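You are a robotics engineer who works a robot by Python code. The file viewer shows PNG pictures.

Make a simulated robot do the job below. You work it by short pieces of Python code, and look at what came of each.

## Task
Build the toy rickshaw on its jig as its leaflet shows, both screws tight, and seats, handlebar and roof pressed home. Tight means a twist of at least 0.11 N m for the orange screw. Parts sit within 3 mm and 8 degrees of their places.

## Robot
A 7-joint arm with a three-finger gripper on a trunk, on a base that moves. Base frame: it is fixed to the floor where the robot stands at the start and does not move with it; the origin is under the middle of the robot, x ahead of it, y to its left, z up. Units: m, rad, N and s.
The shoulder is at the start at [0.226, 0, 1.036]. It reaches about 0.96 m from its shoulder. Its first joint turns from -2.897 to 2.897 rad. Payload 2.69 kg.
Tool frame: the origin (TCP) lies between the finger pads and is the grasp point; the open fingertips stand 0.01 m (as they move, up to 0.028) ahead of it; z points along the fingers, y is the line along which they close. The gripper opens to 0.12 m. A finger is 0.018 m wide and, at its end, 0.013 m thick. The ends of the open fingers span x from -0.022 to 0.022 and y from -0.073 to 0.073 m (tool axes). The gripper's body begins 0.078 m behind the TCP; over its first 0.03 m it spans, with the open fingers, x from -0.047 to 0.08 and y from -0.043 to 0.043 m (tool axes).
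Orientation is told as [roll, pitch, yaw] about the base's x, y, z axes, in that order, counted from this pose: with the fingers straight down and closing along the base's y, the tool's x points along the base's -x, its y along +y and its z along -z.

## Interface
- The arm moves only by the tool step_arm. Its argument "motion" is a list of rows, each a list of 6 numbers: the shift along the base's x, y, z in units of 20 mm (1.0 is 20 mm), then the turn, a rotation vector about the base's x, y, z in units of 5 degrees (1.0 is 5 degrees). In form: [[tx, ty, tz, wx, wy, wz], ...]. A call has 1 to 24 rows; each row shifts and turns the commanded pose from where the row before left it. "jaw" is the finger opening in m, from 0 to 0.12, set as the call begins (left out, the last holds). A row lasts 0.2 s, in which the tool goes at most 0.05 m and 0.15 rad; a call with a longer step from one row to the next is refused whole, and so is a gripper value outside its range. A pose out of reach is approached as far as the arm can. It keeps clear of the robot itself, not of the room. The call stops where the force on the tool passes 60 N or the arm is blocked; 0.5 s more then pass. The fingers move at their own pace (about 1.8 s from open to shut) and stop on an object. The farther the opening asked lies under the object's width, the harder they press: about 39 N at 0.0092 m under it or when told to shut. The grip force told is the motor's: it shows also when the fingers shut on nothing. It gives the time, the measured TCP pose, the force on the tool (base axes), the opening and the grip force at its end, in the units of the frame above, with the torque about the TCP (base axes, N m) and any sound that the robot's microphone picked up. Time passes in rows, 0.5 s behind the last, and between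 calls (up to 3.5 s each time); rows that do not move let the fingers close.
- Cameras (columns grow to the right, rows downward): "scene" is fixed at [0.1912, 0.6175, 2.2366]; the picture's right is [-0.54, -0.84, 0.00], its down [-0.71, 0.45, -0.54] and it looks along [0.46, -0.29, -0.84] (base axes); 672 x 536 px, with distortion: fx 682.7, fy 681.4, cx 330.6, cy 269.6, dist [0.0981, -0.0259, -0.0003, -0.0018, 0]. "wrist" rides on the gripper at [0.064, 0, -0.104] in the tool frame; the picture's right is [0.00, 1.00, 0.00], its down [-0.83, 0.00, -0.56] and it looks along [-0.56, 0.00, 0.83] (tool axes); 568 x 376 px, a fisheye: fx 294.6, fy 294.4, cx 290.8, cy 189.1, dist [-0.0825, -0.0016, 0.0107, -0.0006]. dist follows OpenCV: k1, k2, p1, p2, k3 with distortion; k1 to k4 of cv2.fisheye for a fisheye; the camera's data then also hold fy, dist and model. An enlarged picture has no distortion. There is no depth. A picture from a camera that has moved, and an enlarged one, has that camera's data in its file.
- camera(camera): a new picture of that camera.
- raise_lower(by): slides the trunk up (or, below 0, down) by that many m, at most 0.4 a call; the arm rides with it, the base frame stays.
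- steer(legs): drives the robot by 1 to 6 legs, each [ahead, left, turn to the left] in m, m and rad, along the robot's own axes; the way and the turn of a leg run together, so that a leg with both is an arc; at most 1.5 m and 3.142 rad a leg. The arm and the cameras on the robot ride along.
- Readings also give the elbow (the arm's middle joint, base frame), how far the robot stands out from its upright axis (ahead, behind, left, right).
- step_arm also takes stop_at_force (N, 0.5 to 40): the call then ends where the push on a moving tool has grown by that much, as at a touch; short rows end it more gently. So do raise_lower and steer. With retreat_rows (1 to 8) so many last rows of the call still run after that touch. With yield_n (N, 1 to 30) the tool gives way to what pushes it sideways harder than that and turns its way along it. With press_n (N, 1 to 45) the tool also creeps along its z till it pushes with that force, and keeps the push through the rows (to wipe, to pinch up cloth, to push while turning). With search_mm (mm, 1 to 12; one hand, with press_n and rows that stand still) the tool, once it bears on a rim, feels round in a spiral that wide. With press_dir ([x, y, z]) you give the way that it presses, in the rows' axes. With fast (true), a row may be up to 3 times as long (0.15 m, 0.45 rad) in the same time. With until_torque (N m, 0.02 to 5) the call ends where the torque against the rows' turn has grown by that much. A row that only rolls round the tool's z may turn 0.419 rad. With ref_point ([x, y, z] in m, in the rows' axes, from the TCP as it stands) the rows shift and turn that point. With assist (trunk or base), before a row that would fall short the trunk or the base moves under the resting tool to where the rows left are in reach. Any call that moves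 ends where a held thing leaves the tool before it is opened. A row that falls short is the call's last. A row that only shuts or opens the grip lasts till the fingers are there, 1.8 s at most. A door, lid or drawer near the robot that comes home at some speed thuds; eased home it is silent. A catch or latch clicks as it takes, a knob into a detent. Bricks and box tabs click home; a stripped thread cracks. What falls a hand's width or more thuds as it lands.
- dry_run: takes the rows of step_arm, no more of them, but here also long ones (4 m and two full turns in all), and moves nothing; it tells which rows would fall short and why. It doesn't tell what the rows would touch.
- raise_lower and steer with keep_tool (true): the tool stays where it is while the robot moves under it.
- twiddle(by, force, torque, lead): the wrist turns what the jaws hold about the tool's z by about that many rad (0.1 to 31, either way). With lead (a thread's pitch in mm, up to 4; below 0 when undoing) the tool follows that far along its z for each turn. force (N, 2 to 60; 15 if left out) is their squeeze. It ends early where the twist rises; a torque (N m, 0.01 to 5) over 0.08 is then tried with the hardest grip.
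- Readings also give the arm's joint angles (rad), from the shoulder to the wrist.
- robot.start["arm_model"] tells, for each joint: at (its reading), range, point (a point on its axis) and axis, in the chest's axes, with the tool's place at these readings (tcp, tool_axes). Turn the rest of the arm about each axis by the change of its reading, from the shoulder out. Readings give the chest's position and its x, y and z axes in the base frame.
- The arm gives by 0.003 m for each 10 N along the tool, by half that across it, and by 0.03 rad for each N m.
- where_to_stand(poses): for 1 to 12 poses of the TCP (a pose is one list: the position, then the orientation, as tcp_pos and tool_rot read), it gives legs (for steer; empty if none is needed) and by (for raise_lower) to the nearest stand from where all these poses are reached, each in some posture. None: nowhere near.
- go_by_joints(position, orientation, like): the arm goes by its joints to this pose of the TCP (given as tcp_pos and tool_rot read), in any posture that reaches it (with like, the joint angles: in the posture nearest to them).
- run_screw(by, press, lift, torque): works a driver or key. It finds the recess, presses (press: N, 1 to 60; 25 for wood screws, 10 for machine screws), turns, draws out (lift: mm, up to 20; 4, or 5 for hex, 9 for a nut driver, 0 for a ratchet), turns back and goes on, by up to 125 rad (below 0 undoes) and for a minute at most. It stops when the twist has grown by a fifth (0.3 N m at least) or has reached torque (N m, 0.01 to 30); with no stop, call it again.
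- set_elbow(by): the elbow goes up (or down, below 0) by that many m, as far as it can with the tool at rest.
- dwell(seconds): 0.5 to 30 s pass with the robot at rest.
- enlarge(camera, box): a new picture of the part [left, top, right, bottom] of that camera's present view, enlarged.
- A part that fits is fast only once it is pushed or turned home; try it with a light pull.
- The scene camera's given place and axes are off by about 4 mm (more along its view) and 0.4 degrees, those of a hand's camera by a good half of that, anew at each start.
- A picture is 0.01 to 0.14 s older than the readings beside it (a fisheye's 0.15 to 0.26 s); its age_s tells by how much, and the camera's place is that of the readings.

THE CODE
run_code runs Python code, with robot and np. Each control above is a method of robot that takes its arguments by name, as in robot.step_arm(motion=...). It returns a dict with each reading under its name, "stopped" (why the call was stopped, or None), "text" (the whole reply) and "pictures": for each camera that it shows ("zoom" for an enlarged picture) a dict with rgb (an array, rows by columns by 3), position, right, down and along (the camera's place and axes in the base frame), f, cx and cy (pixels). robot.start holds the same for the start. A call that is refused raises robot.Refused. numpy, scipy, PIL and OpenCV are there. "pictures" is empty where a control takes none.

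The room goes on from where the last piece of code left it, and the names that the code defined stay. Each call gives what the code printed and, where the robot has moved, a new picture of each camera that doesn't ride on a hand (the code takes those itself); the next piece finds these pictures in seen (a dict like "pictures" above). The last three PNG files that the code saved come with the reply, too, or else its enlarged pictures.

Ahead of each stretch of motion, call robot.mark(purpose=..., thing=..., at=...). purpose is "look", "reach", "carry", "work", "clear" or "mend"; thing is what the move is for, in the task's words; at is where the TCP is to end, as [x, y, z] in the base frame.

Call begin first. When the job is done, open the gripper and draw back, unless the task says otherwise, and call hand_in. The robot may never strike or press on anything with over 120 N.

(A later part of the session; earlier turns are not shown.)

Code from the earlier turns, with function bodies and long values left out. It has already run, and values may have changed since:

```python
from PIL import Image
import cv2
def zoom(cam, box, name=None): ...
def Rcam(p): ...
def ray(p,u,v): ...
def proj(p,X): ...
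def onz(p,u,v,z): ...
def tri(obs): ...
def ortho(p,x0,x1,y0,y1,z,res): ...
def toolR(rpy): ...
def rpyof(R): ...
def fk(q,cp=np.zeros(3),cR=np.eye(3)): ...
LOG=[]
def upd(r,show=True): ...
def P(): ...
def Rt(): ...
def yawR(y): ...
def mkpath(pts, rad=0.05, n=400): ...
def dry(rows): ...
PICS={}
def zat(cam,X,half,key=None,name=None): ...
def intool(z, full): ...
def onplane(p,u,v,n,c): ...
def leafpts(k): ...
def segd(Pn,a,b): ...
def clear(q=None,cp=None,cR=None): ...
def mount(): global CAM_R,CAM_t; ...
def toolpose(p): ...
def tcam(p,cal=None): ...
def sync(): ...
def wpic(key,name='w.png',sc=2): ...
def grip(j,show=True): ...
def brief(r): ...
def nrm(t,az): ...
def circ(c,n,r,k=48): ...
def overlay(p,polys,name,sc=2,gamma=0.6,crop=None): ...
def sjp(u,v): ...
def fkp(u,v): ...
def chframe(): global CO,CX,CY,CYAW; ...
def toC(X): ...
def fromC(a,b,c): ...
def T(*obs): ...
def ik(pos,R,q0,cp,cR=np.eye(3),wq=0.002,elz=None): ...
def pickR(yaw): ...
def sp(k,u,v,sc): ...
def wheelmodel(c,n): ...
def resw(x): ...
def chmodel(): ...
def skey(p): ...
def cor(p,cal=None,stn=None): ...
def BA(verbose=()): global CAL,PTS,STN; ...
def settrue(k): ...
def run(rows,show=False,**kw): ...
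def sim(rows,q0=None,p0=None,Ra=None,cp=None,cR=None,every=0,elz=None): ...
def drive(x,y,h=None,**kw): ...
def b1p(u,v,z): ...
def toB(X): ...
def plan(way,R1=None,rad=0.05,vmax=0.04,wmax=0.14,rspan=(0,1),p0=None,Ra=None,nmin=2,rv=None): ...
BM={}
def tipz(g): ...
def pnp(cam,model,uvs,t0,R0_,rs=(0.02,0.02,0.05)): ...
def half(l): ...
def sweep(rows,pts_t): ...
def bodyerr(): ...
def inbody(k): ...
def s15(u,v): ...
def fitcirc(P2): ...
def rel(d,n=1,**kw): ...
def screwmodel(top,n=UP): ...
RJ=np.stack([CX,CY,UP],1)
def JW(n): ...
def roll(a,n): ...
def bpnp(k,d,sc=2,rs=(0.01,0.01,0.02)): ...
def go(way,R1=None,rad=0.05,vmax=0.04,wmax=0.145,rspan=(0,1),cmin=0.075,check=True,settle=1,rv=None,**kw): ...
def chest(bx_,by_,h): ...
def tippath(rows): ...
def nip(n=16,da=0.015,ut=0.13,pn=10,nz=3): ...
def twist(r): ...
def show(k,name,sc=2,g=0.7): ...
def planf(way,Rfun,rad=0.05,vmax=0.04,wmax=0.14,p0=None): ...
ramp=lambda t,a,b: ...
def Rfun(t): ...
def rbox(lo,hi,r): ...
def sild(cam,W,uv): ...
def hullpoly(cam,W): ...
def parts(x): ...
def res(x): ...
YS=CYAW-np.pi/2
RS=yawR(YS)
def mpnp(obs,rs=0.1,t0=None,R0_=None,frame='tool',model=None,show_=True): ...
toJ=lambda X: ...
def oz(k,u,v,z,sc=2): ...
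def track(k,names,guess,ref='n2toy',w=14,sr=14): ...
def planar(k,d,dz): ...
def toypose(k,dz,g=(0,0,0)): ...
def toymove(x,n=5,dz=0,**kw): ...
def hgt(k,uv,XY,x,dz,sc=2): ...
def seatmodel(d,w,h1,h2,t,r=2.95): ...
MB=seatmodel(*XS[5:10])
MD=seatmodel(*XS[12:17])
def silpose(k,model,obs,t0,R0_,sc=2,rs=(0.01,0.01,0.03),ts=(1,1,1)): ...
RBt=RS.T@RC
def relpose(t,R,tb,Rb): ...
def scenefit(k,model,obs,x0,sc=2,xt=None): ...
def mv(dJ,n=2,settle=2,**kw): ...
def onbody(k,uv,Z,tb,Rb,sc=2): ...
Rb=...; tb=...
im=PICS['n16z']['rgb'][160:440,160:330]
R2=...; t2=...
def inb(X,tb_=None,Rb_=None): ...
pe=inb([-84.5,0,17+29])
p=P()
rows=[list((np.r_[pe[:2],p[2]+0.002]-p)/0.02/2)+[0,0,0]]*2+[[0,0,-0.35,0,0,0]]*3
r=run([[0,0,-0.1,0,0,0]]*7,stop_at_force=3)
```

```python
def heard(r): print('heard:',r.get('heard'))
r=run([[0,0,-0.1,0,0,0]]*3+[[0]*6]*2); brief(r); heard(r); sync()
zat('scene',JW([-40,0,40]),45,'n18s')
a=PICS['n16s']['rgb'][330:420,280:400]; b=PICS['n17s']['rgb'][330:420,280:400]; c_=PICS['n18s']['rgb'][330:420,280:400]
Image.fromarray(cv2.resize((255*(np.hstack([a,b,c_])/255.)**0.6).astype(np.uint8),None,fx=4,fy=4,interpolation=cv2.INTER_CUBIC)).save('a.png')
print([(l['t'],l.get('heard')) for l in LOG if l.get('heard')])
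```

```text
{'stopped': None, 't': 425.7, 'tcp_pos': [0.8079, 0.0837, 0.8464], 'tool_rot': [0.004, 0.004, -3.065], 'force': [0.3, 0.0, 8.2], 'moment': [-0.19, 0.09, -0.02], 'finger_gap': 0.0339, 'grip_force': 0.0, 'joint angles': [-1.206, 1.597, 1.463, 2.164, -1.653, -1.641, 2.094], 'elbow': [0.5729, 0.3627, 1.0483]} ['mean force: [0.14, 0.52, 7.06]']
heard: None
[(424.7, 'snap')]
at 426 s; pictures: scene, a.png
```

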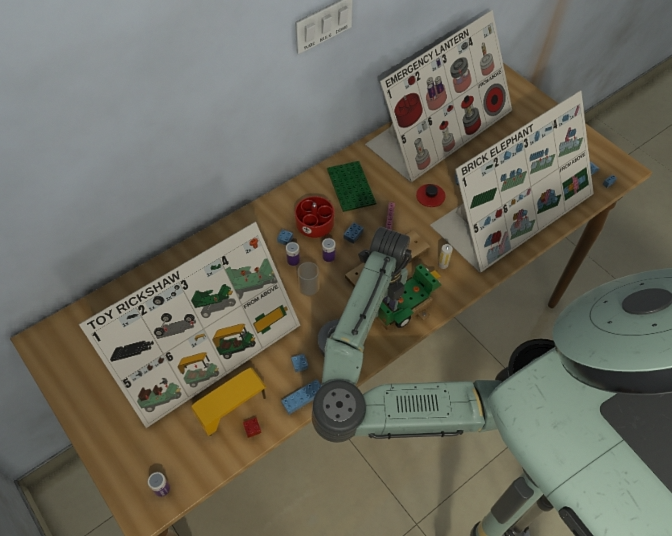

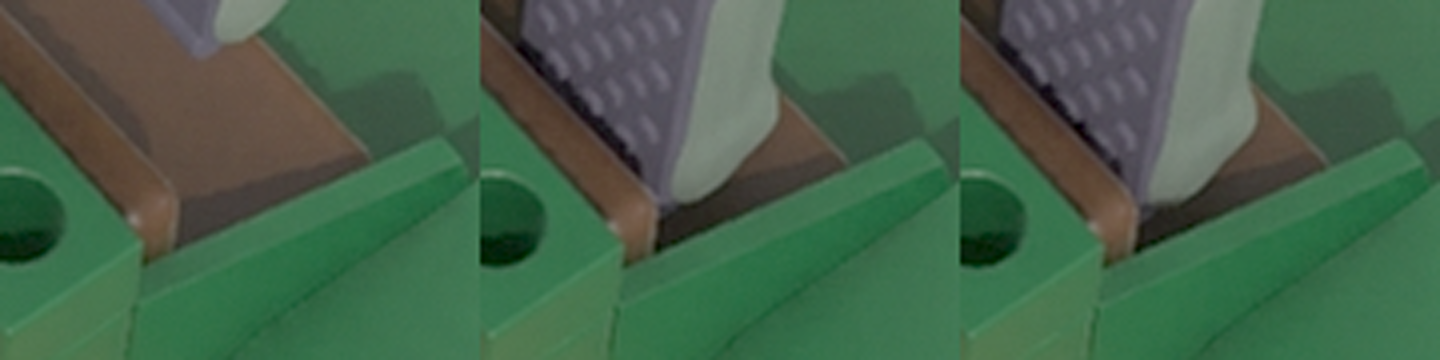

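```python
r=run([[0,0,-0.15,0,0,0]]+[[0]*6]); brief(r); heard(r); sync()
Pd=fromC(-2.73,120.5,0)+[-0.0008,0.0006,0]; Pd[2]=0.8255
robot.mark(purpose='reach',thing="driver's seat",at=Pd.tolist())
p=P()+[0,0,-0.007]
rows=plan([p+[0,0,0.052],Pd+[0,0,0.067],Pd+[0,0,0.022]],RS,rad=0.02,vmax=0.03,p0=p,rspan=(0.2,1))+[[0]*6]
sim(rows); assert sim.emax<0.002
r=run(rows); brief(r); sync()
r=go([Pd],RS,vmax=0.007,check=False,settle=2,stop_at_force=4,jaw=0.02)
zat('wrist',(300,140),90,'o1z'); show('o1z','a.png',2)
x6=toypose('o1toy',0,(0,0,-0.015)); show('o1toy','b.png',2)
```

```text
{'stopped': None, 't': 426.2, 'tcp_pos': [0.8079, 0.0836, 0.8462], 'tool_rot': [0.01, 0.006, -3.065], 'force': [-0.3, 1.2, 14.3], 'moment': [-0.36, 0.15, -0.02], 'finger_gap': 0.0339, 'grip_force': 0.1, 'joint angles': [-1.208, 1.593, 1.463, 2.162, -1.651, -1.639, 2.096], 'elbow': [0.5708, 0.3616, 1.0497]} []
heard: None
11 [0.933  0.0135 0.8545] [-0.82  1.63  1.5   1.71 -1.64 -1.64  2.15] 0.0 elb [0.68 0.27 1.06] {'rick': 0.246, 'ele': 0.215, 'lan': 0.337}
rows 12 emax 0.0 cmin 0.215
{'stopped': None, 't': 428.7, 'tcp_pos': [0.93, 0.013, 0.8486], 'tool_rot': [-0.013, -0.004, -3.057], 'force': [0.0, 0.1, -0.1], 'moment': [0.04, 0.03, -0.03], 'finger_gap': 0.0339, 'grip_force': 0.0, 'joint angles': [-0.813, 1.627, 1.503, 1.717, -1.634, -1.642, 2.14], 'elbow': [0.6857, 0.2722, 1.0581]} []
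{'stopped': None, 't': 430.4, 'tcp_pos': [0.9321, 0.0123, 0.8245], 'tool_rot': [0.007, 0.006, -3.056], 'force': [0.5, 0.1, 0.5], 'moment': [-0.01, 0.02, -0.05], 'finger_gap': 0.0199, 'grip_force': 0.0, 'joint angles': [-0.822, 1.583, 1.527, 1.728, -1.59, -1.604, 2.143], 'elbow': [0.6843, 0.277, 1.0462]} ['mean force: [0.07, 0.12, -0.18]']
o1toy X,Y,yaw,res [-0.3779 -0.3702 -0.0129  0.3472]
rms 0.29 vs map mm [-1.2701 -1.0727  1.4872] rot [-0.0067  0.0042 -0.0119]
at 430 s; pictures: scene, a.png, b.png
```

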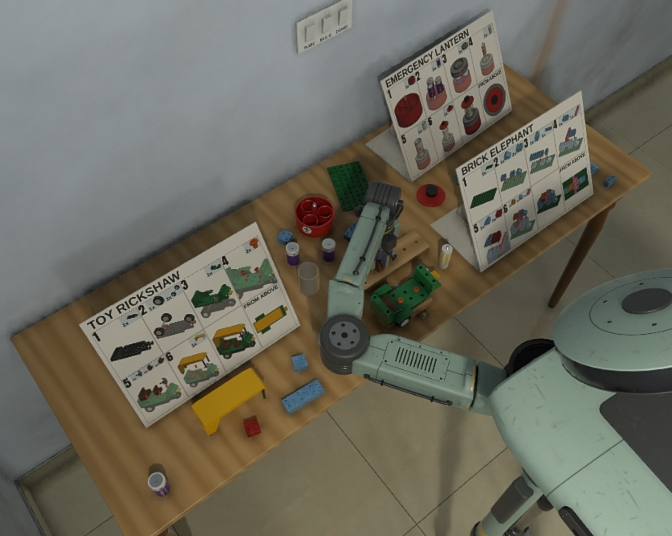

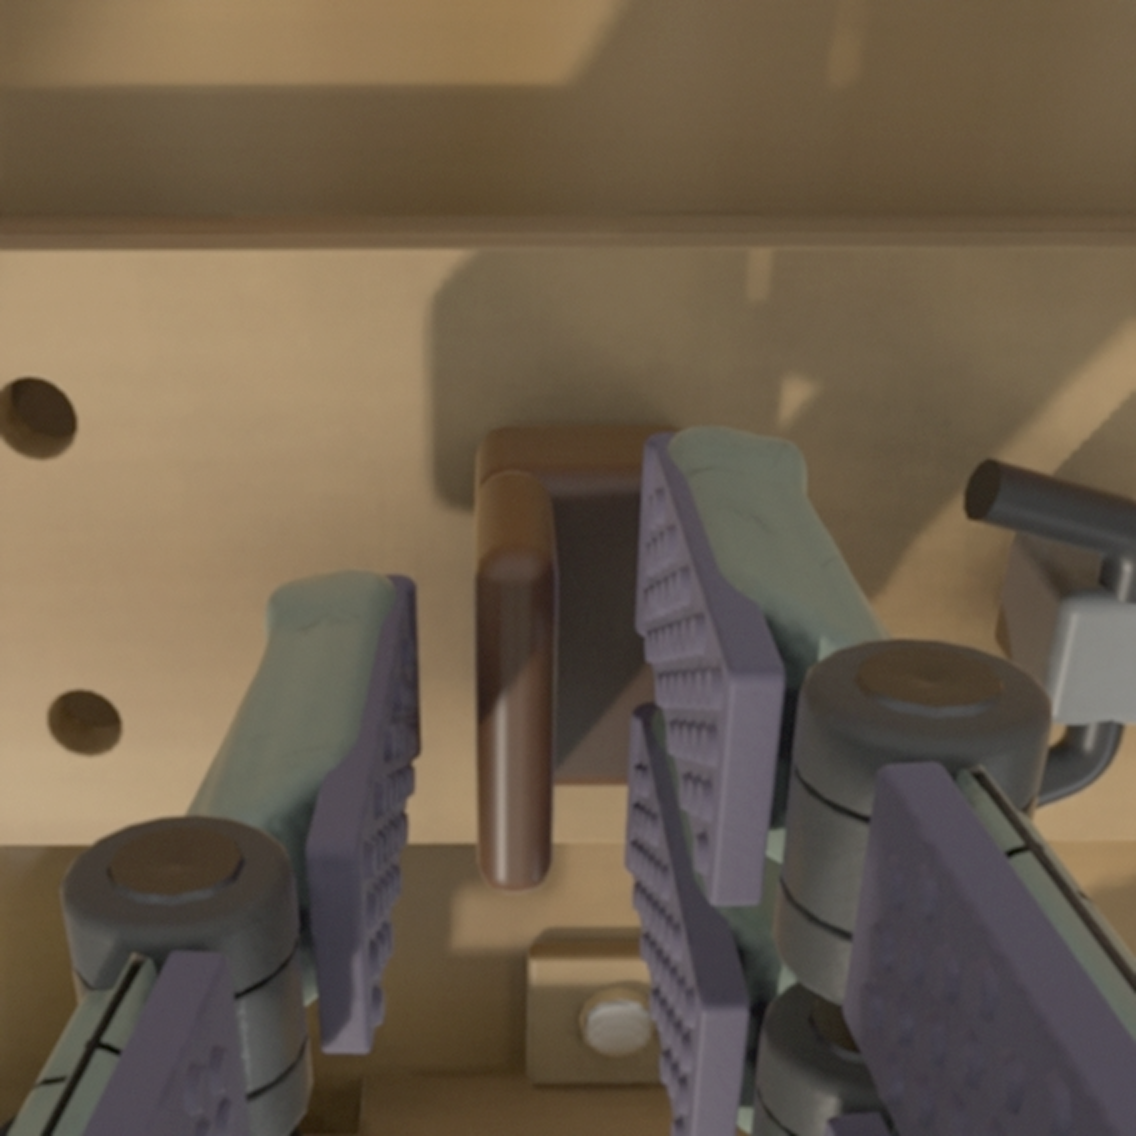

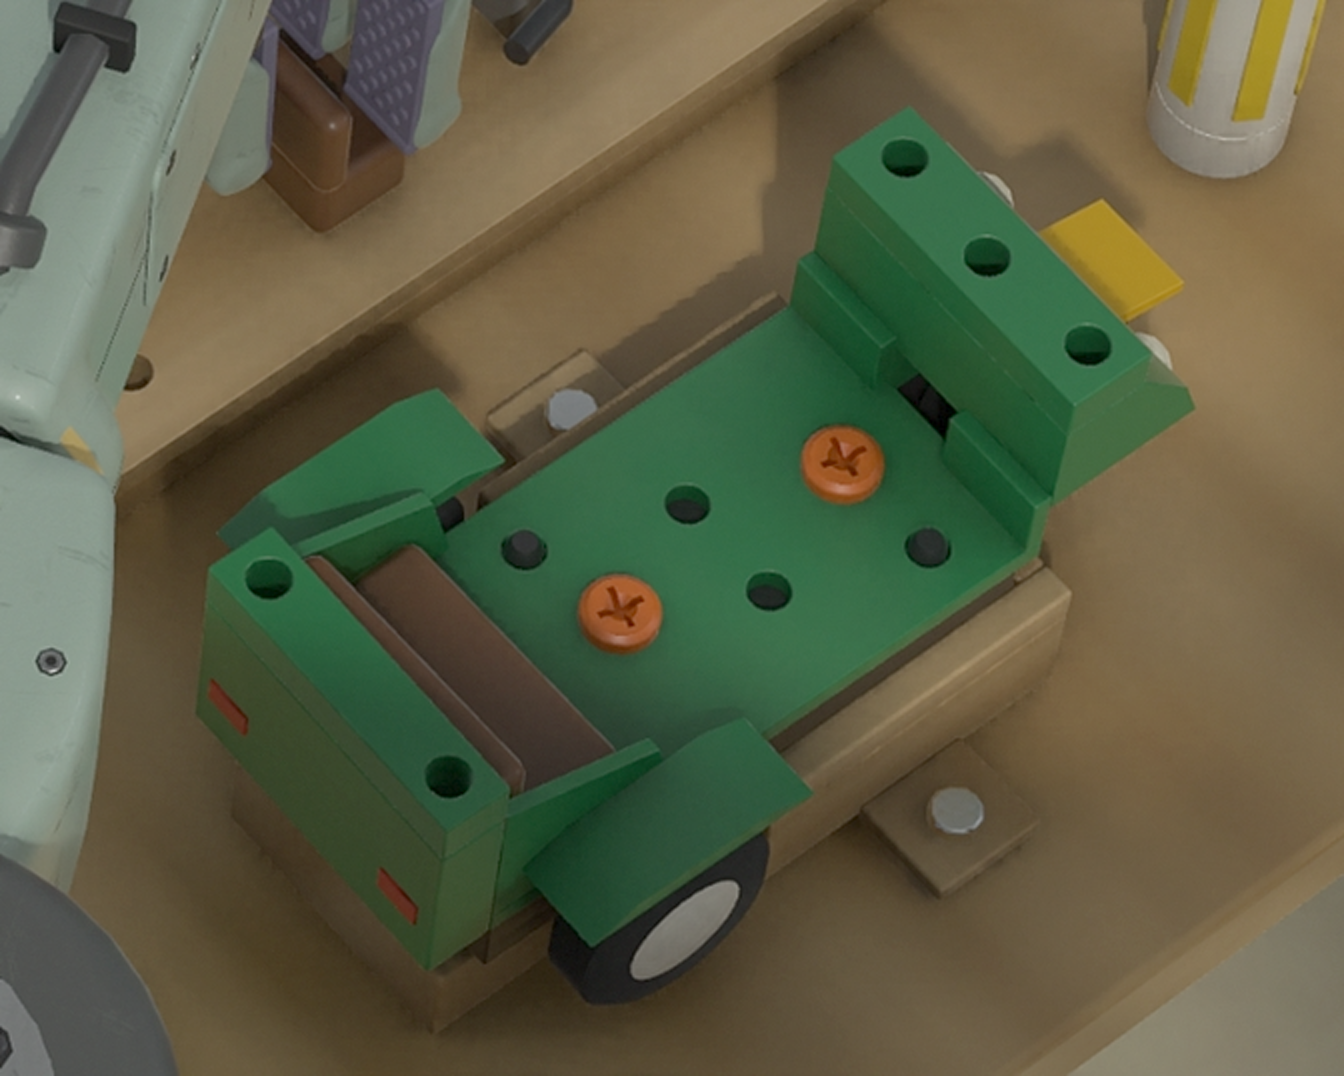

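```python
r=upd(robot.step_arm(motion=[list(Rt()@np.array([0,-0.0008,0])/0.02)+[0,0,0]]+[[0]*6]*3,jaw=0.0),False); brief(r); sync()
assert 0.004<r['finger_gap']<0.009
RS2=yawR(YS-0.013)
Ph2=JW([-0.5-7.46-0.5,0.6,0]); Ph2[2]=0.8595
robot.mark(purpose='carry',thing="driver's seat",at=[Ph2[0],Ph2[1],0.849])
p=P()
rows=[[0,0,0.2,0,0,0],[0,0,0.4,0,0,0]]+plan([p+[0,0,0.05],Ph2+[0,0,0.02],Ph2],RS2,rad=0.02,vmax=0.025,p0=p+[0,0,0.012])+[[0]*6]*2
sim(rows); assert sim.emax<0.002
r=run(rows); brief(r); sync()
zat('wrist',(310,150),130,'o2z'); show('o2z','a.png',2)
zat('scene',JW([0,0,20]),40,'o2s'); show('o2s','c.png',2)
```

```text
{'stopped': None, 't': 432.0, 'tcp_pos': [0.9321, 0.0124, 0.8244], 'tool_rot': [0.007, 0.006, -3.056], 'force': [0.3, -0.3, -0.3], 'moment': [0.03, 0.01, 0.03], 'finger_gap': 0.0068, 'grip_force': 39.0, 'joint angles': [-0.822, 1.583, 1.527, 1.728, -1.59, -1.604, 2.143], 'elbow': [0.6843, 0.277, 1.0462]} ['mean force: [0.08, -0.25, 0.16]']
13 [0.8135 0.0083 0.8595] [-1.    1.62  1.44  2.14 -1.68 -1.65  1.92] 0.0 elb [0.64 0.32 1.06] {'rick': 0.281, 'ele': 0.22, 'lan': 0.416}
rows 14 emax 0.0 cmin 0.214
{'stopped': None, 't': 434.9, 'tcp_pos': [0.8129, 0.0099, 0.8596], 'tool_rot': [-0.005, 0.003, -3.056], 'force': [0.4, 0.0, -0.1], 'moment': [0.0, -0.04, 0.0], 'finger_gap': 0.0068, 'grip_force': 38.9, 'joint angles': [-1.007, 1.632, 1.445, 2.145, -1.686, -1.648, 1.902], 'elbow': [0.6341, 0.3225, 1.0649]} ['mean force: [0.14, -0.23, -0.12]']
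at 435 s; pictures: scene, a.png, c.png
```

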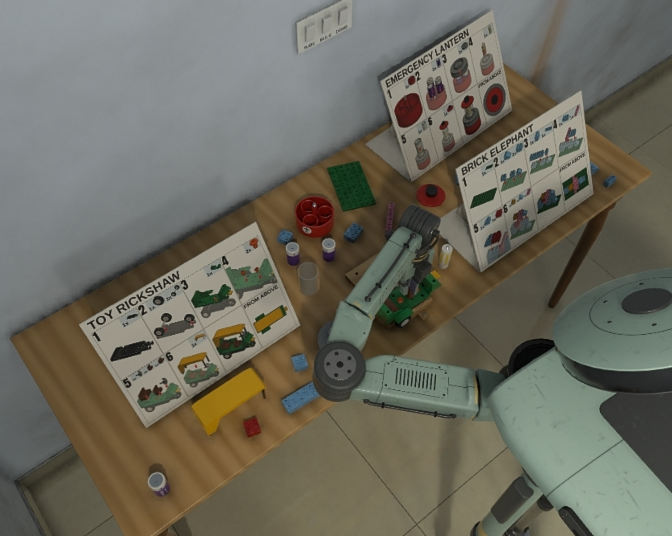

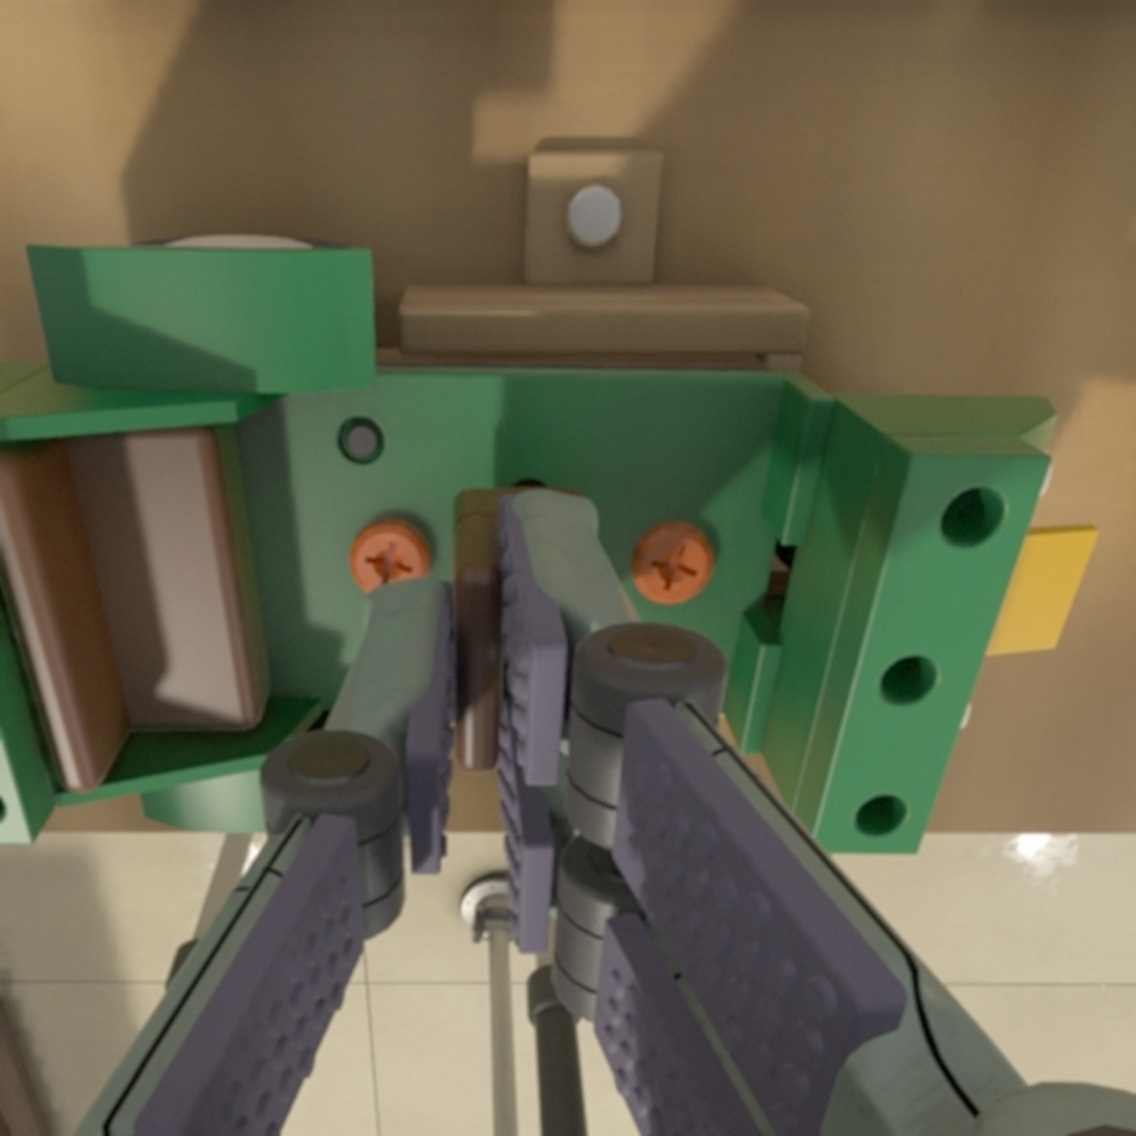

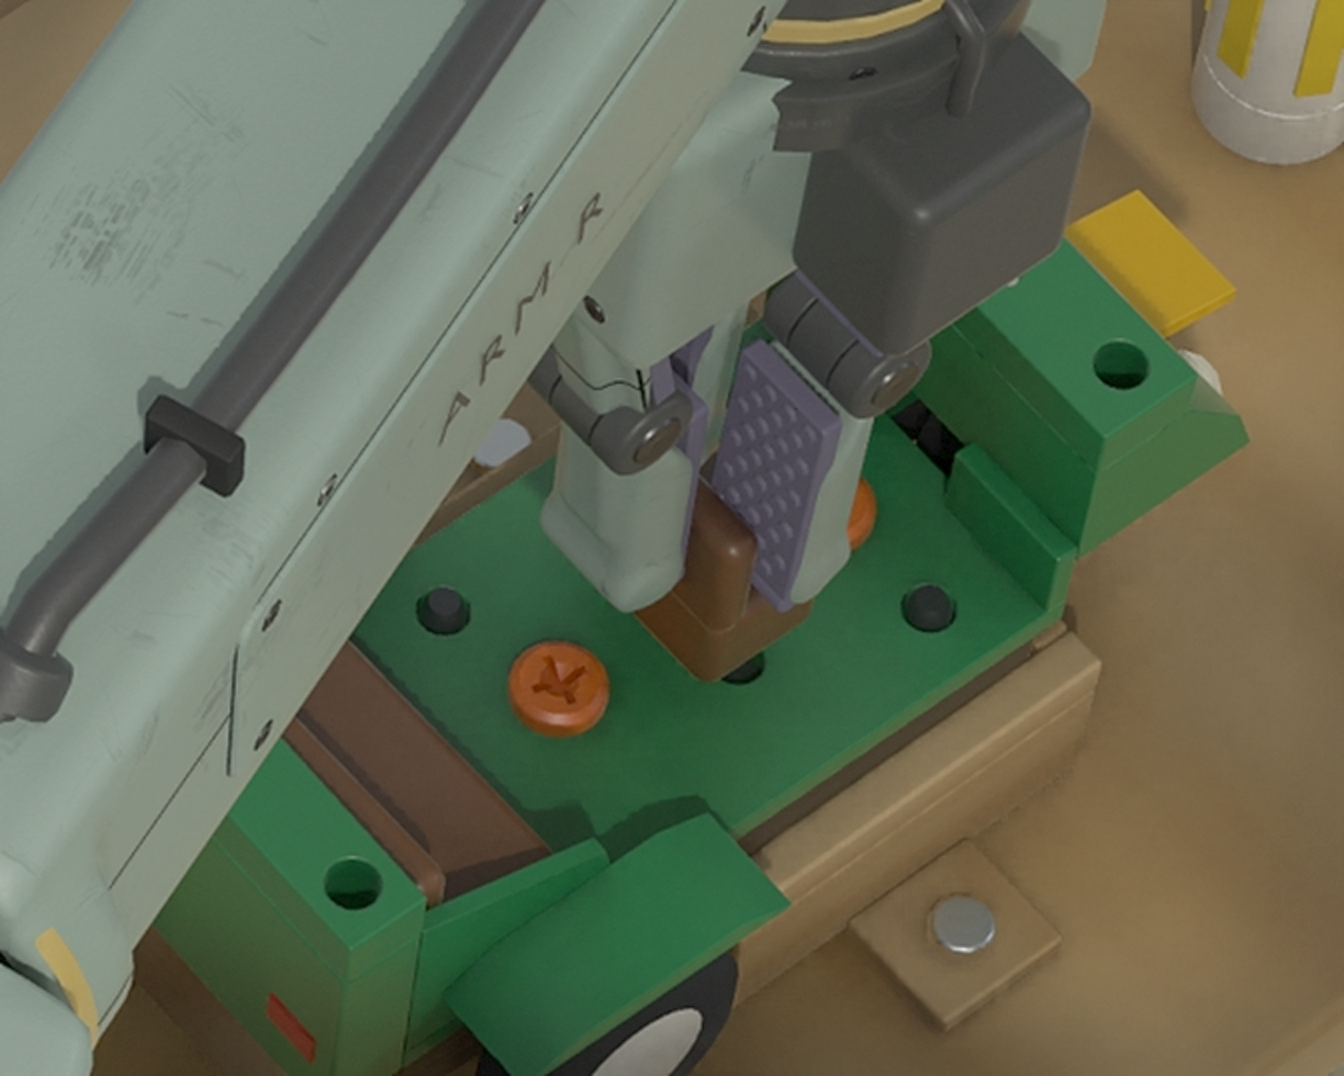

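```python
BM['S_f']=np.array([25.5,0,2.6]); BM['S_r']=np.array([-25.5,0,2.6])
tD,RD=silpose('o2z',MD,{'k':[(454,560),(456,750),(477,771),(497,750)],'b':[(475,488),(505,488),(456,500),(575,492)]},np.array([0,0.0075,0.0485]),RBt,rs=(0.004,0.008,0.004),ts=(1,1,0.001))
tb,Rb=mpnp({'o2z':(2,{'B_p2':(361,440),'D_L':(973,517),'D_M':(909,679),'D_R':(881,815),'S_f':(672,563),'S_r':(391,558)})},rs=(0.01,0.01,0.05))
xr,wr=relpose(tD,RD,tb,Rb)
xs_=scenefit('o2s',MD,{'b':[(645,622),(690,670),(712,681),(760,654),(798,628),(812,603)]},xr,xt=x6)
print('bench');t2,R2=silpose('o2z',MB,{'k':[(80,791),(120,755),(55,755)],'b':[(190,730),(245,730),(269,685),(236,450)]},tb+Rb@np.array([-64.3,0,0])/1000,Rb,rs=(0.003,0.003,0.01)); relpose(t2,R2,tb,Rb)
```

```text
t(tool) mm [-0.7555  7.2335 49.7816] rot [-0.0002  0.0045 -0.0009] rms px 0.55
rms 0.68 vs map mm [-0.161   0.6     0.5251] rot [ 0.0184 -0.0142 -0.0068]
part in body frame [-2.7536 -0.5376  9.1157] [-0.0167  0.0227  0.0015]
scene: at z 9.1 [-1.7949  0.2457] rms 0.68
bench
t(tool) mm [ -2.5836 -55.601   62.7028] rot [ 0.0001 -0.0002  0.0128] rms px 0.39
part in body frame [-65.8076  -2.7236  -2.6267] [ 0.0001 -0.0002  0.0128]
at 435 s; pictures: none, as the robot has not moved
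```

```python
c=tcam('o2z')
def ontool(k,uv,z,sc=2):
    o,d=ray(tcam(k),(uv[0]+.5)/sc-.5,(uv[1]+.5)/sc-.5); return (o+d*(z/1000-o[2])/d[2])*1000
for zf in (59,60,61):
    a=ontool('o2z',(672,563),zf-2.6); b=ontool('o2z',(391,558),zf-2.6); print(zf,'screws mid',(a+b)/2,'dist',np.linalg.norm(a-b),'rim',ontool('o2z',(531,479),zf),'p2',ontool('o2z',(361,440),zf),'edge',ontool('o2z',(531,374),zf))
a=ontool('o2z',(973,517),60-44.3); b=ontool('o2z',(881,815),60-44.3); m_=ontool('o2z',(909,679),60-44.3); print(a,b,m_,np.linalg.norm(a-b))
im=PICS['o2z']['rgb'][190:330,150:380]; Image.fromarray(cv2.resize((255*(im/255.)**0.6).astype(np.uint8),None,fx=6,fy=6,interpolation=cv2.INTER_CUBIC)).save('a.png')
```

```text
59 screws mid [ 0.1777 10.2494 56.4   ] dist 50.549383689266335 rim [14.0417  9.7105 59.    ] p2 [ 20.6344 -19.5006  59.    ] edge [31.2901  9.0144 59.    ]
60 screws mid [-0.2119 10.3252 57.4   ] dist 50.85273328445762 rim [13.74    9.7819 60.    ] p2 [ 20.3717 -19.6018  60.    ] edge [31.0904  9.0817 60.    ]
61 screws mid [-0.6015 10.4009 58.4   ] dist 51.15608287964891 rim [13.4383  9.8533 61.    ] p2 [ 20.109 -19.703  61.   ] edge [30.8906  9.149  61.    ]
[22.1656 65.3834 15.7   ] [-26.6417  64.8719  15.7   ] [-2.0558 63.0825 15.7   ] 48.809920224443665
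at 435 s; pictures: a.png
```

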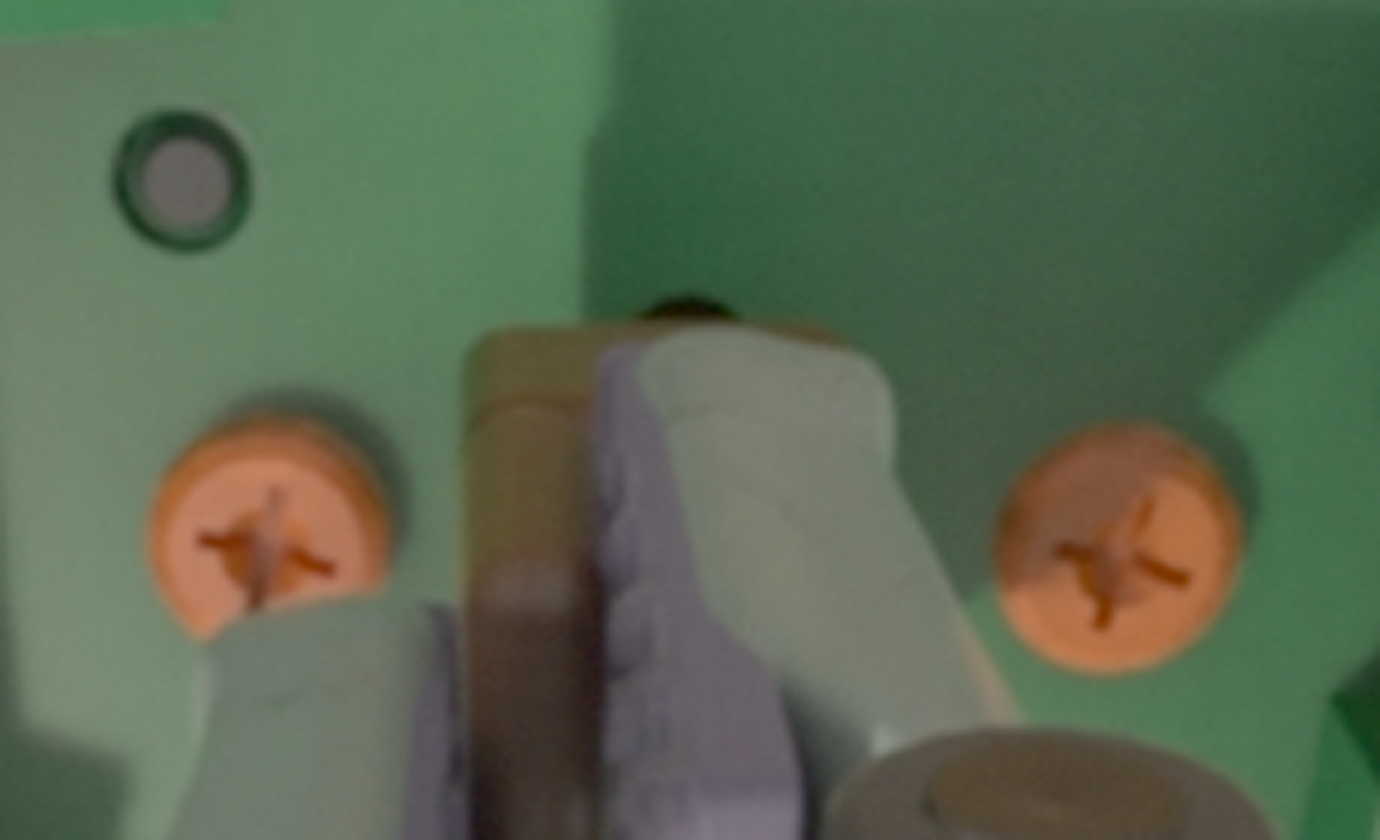

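```python
mv([2.0,0,-4],2)
zat('wrist',(310,150),130,'o3z'); 
im=PICS['o3z']['rgb'][190:330,150:380]; Image.fromarray(cv2.resize((255*(im/255.)**0.6).astype(np.uint8),None,fx=6,fy=6,interpolation=cv2.INTER_CUBIC)).save('a.png')
def trk(k,ref,uv,w=16,sr=22,sc=2,g=(0,0)):
    A=PICS[ref]['rgb'].astype(np.float32); B=PICS[k]['rgb'].astype(np.float32); u,v=(np.array(uv)+.5)/sc-.5
    sub=lambda I,s,c: np.dstack([cv2.getRectSubPix(np.ascontiguousarray(I[...,j]),(s,s),(float(c[0]),float(c[1]))) for j in range(3)])
    m=cv2.matchTemplate(sub(B,2*(w+sr)+1,(u+g[0],v+g[1])),sub(A,2*w+1,(u,v)),cv2.TM_CCOEFF_NORMED); j,i=np.unravel_index(m[1:-1,1:-1].argmax(),m[1:-1,1:-1].shape); i+=1;j+=1
    di=(m[j,i-1]-m[j,i+1])/2/(m[j,i-1]-2*m[j,i]+m[j,i+1]); dj=(m[j-1,i]-m[j+1,i])/2/(m[j-1,i]-2*m[j,i]+m[j+1,i])
    if m.max()<0.8: print('weak',uv,m.max())
    return ((u+g[0]+i+di-sr+.5)*sc-.5,(v+g[1]+j+dj-sr+.5)*sc-.5)
zf=(P()[2]-PICS['o2z']['tcp'][2])*1000+60
a=ontool('o3z',trk('o3z','o2z',(672,563)),zf-2.6); p2=ontool('o3z',trk('o3z','o2z',(361,440)),zf)
a0=ontool('o2z',(672,563),60-2.6); p20=ontool('o2z',(361,440),60); print(zf,a-a0,p2-p20)
```

```text
{'stopped': None, 't': 435.8, 'tcp_pos': [0.8134, 0.0084, 0.8551], 'tool_rot': [-0.005, 0.003, -3.058], 'force': [-0.2, 0.1, -0.6], 'moment': [0.01, 0.01, 0.01], 'finger_gap': 0.0068, 'grip_force': 39.6, 'joint angles': [-1.002, 1.625, 1.454, 2.145, -1.676, -1.642, 1.901], 'elbow': [0.6381, 0.3185, 1.0631]} ['mean force: [-0.37, 0.11, 0.12]']
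55.44378517260446 [-0.7318 -1.7622 -4.5562] [-0.5284 -1.8599 -4.5562]
at 436 s; pictures: scene, a.png
```

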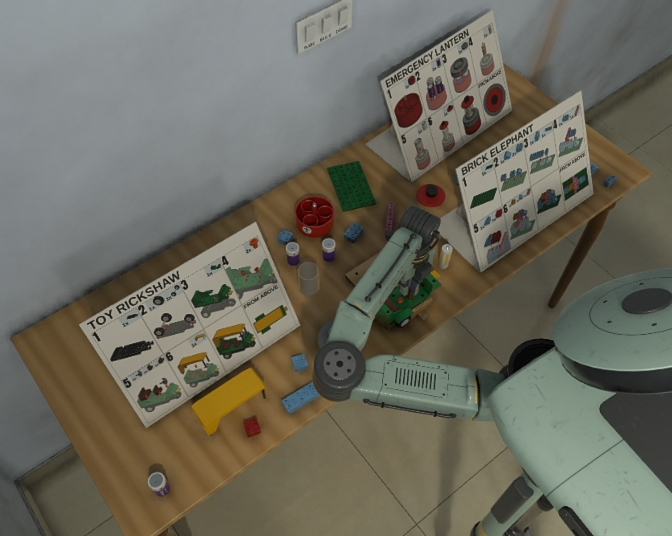

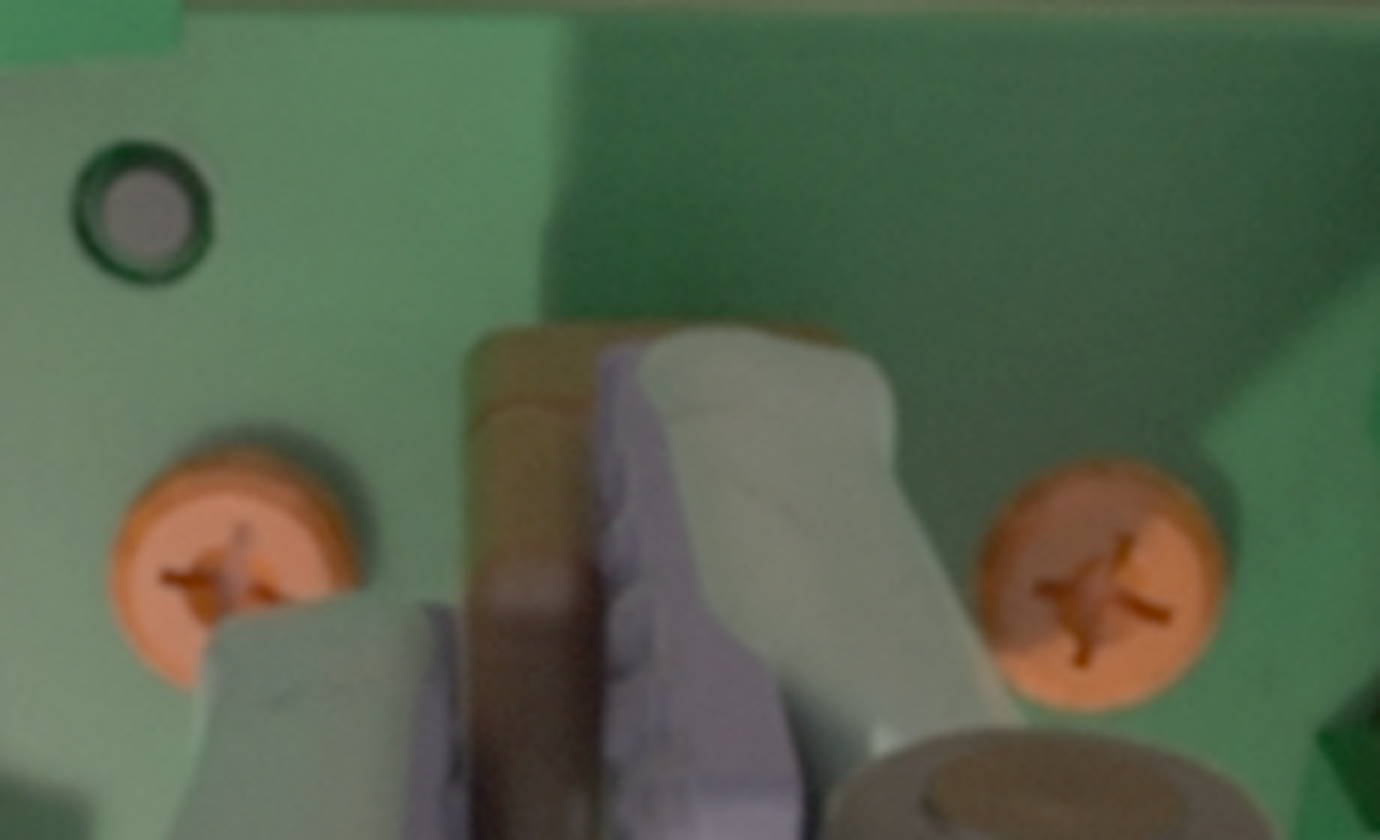

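```python
robot.mark(purpose='work',thing="driver's seat (press home)",at=(P()-[0,0,0.006]).tolist())
d=RJ@np.array([0.4,-0.6,-2])/1000
r=run([list(d/0.02)+[0,0,0]]+[[0,0,-0.1,0,0,0]]*5+[[0]*6]*2,stop_at_force=16); brief(r); heard(r); sync()
zat('wrist',(310,150),130,'o4z'); show('o4z','a.png',2)
zat('scene',JW([0,0,20]),40,'o4s'); show('o4s','c.png',2)
```

```text
{'stopped': None, 't': 437.6, 'tcp_pos': [0.8116, 0.0086, 0.849], 'tool_rot': [0.002, 0.006, -3.057], 'force': [-1.1, -0.9, 15.0], 'moment': [-0.13, 0.06, 0.05], 'finger_gap': 0.0068, 'grip_force': 39.0, 'joint angles': [-1.009, 1.618, 1.468, 2.15, -1.663, -1.628, 1.902], 'elbow': [0.6352, 0.3227, 1.0598]} ['mean force: [-0.88, -0.78, 15.25]', 'heard: snap']
heard: snap
at 438 s; pictures: scene, a.png, c.png
```

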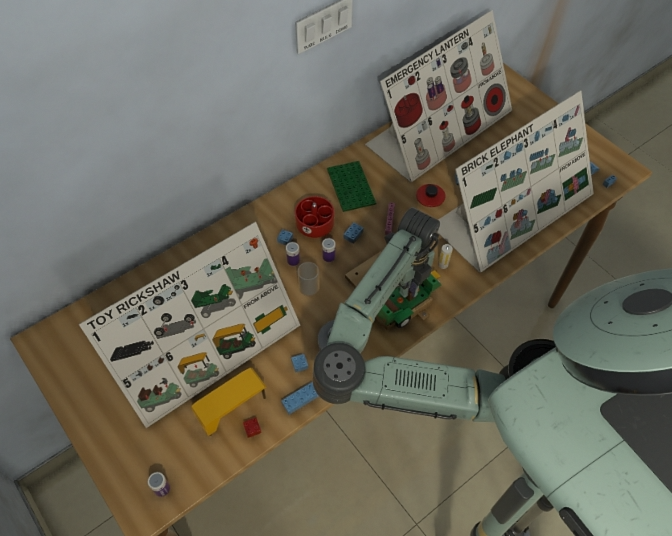

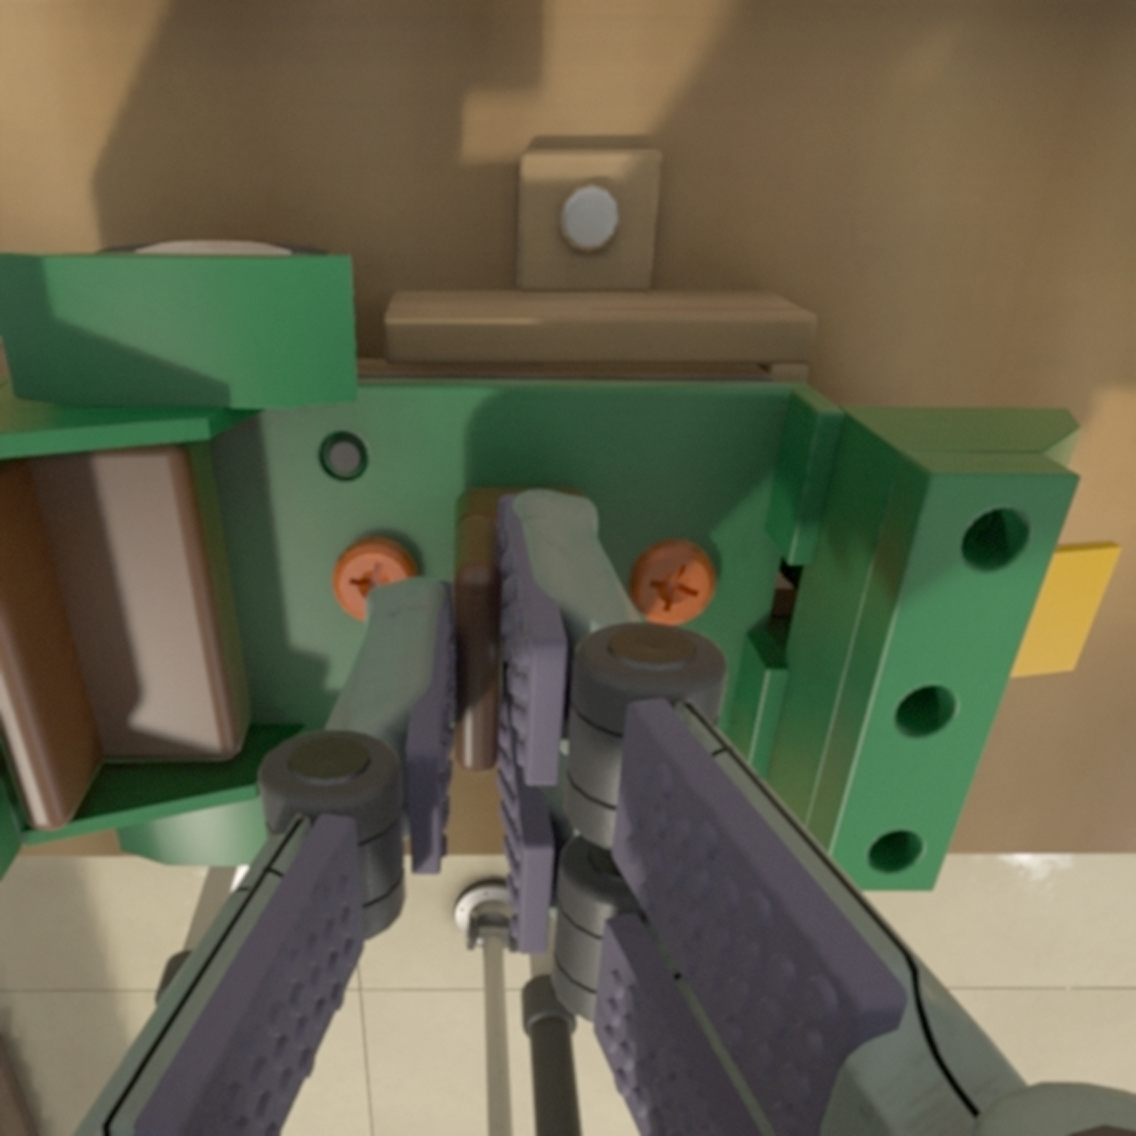

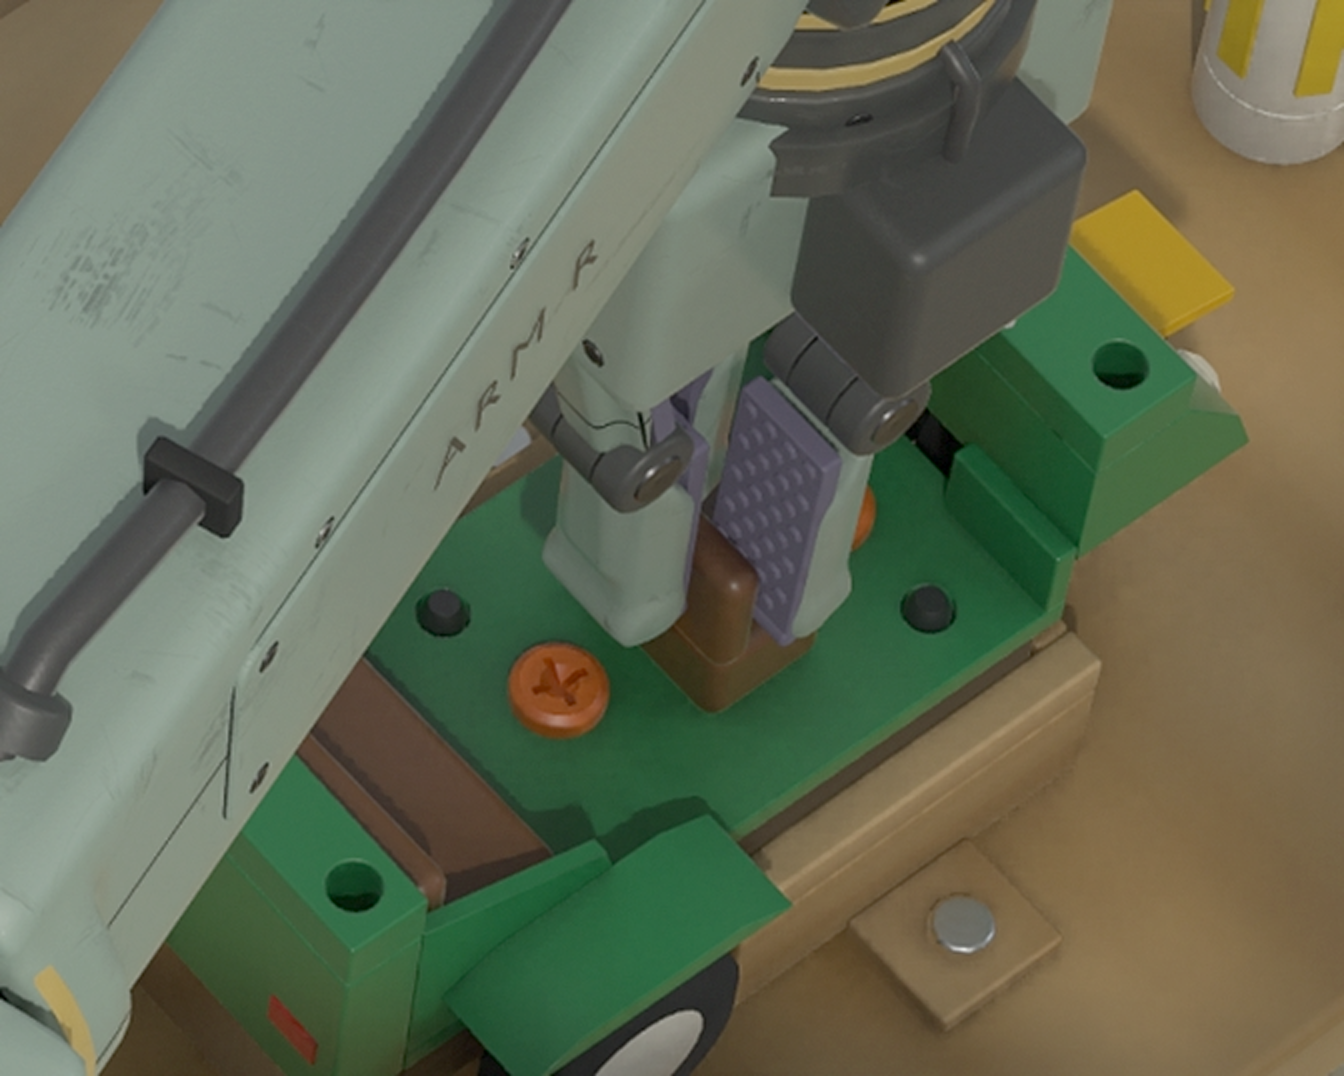

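```python
r=mv([0,0,8.5],3); heard(r)
zat('wrist',(310,150),130,'o5z')
for uv in [(343,456),(996,540),(926,711),(589,218)]: print(uv,np.round(np.array(trk('o5z','o4z',uv))-uv,1))
print(P()-PICS['o4z']['tcp'])
```

```text
{'stopped': None, 't': 438.7, 'tcp_pos': [0.812, 0.0086, 0.8492], 'tool_rot': [-0.001, 0.002, -3.053], 'force': [0.0, -2.9, -2.3], 'moment': [-0.14, -0.03, 0.1], 'finger_gap': 0.0068, 'grip_force': 39.0, 'joint angles': [-1.009, 1.62, 1.466, 2.15, -1.667, -1.632, 1.901], 'elbow': [0.6352, 0.3227, 1.0598]} ['mean force: [-0.49, -2.24, -2.11]']
heard: None
(343, 456) [ 0.2 -0. ]
(996, 540) [-0.1  0.3]
(926, 711) [-0.   0.3]
(589, 218) [1.3 1.1]
[ 0.0006 -0.0005 -0.0014]
at 439 s; pictures: scene, 767_zoom.png
```

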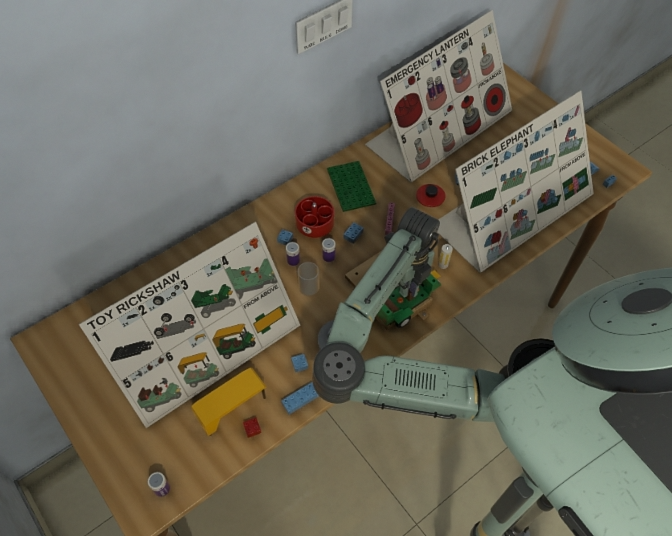

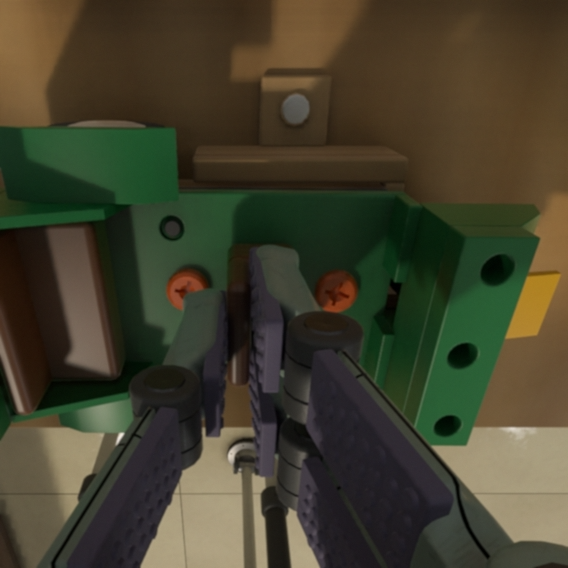

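```python
Pk=fromC(54.6,120.8,0)+[-0.0008,0.0008,0]; Pk[2]=0.809
robot.mark(purpose='reach',thing='handlebar',at=Pk.tolist())
r=run([[0,0,-0.1,0,0,0],[0]*6],jaw=0.022); brief(r); sync()
assert r['finger_gap']>0.012
p=P()
r=go([p+[0,0,0.042],Pk+[0,0,0.075],Pk+[0,0,0.022]],RS,rad=0.02,vmax=0.03,settle=2)
zat('wrist',(295,135),60,'q1z'); show('q1z','a.png',2)
x7=toypose('q1toy',0,(0,0,-0.015)); show('q1toy','b.png',2)
```

```text
{'stopped': None, 't': 439.3, 'tcp_pos': [0.8117, 0.0096, 0.8506], 'tool_rot': [-0.007, 0.008, -3.063], 'force': [0.6, 0.2, 0.5], 'moment': [0.05, 0.0, -0.01], 'finger_gap': 0.0219, 'grip_force': 0.0, 'joint angles': [-1.009, 1.621, 1.466, 2.155, -1.662, -1.634, 1.902], 'elbow': [0.6351, 0.3256, 1.0612]} []
10 [ 0.9383 -0.0434  0.831 ] [-0.69  1.61  1.53  1.67 -1.61 -1.61  2.06] 0.0 elb [0.71 0.24 1.05] {'rick': 0.255, 'ele': 0.158, 'lan': 0.286}
rows 11 emax 0.0 cmin 0.158
{'stopped': None, 't': 442.0, 'tcp_pos': [0.9393, -0.0455, 0.8306], 'tool_rot': [0.0, -0.001, -3.056], 'force': [0.0, -0.7, 0.7], 'moment': [0.0, 0.01, 0.03], 'finger_gap': 0.0219, 'grip_force': 0.0, 'joint angles': [-0.686, 1.614, 1.539, 1.672, -1.618, -1.599, 2.058], 'elbow': [0.7144, 0.2374, 1.0534]} ['mean force: [0.14, -0.25, 0.14]']
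lost B_s1 0.37295285
lost B_s2 0.3834036
q1toy X,Y,yaw,res [-0.5188 -0.1708 -0.0071  0.376 ]
rms 0.22 vs map mm [-0.8379 -0.5793  0.2803] rot [-0.0091  0.0025 -0.006 ]
at 442 s; pictures: scene, a.png, b.png
```

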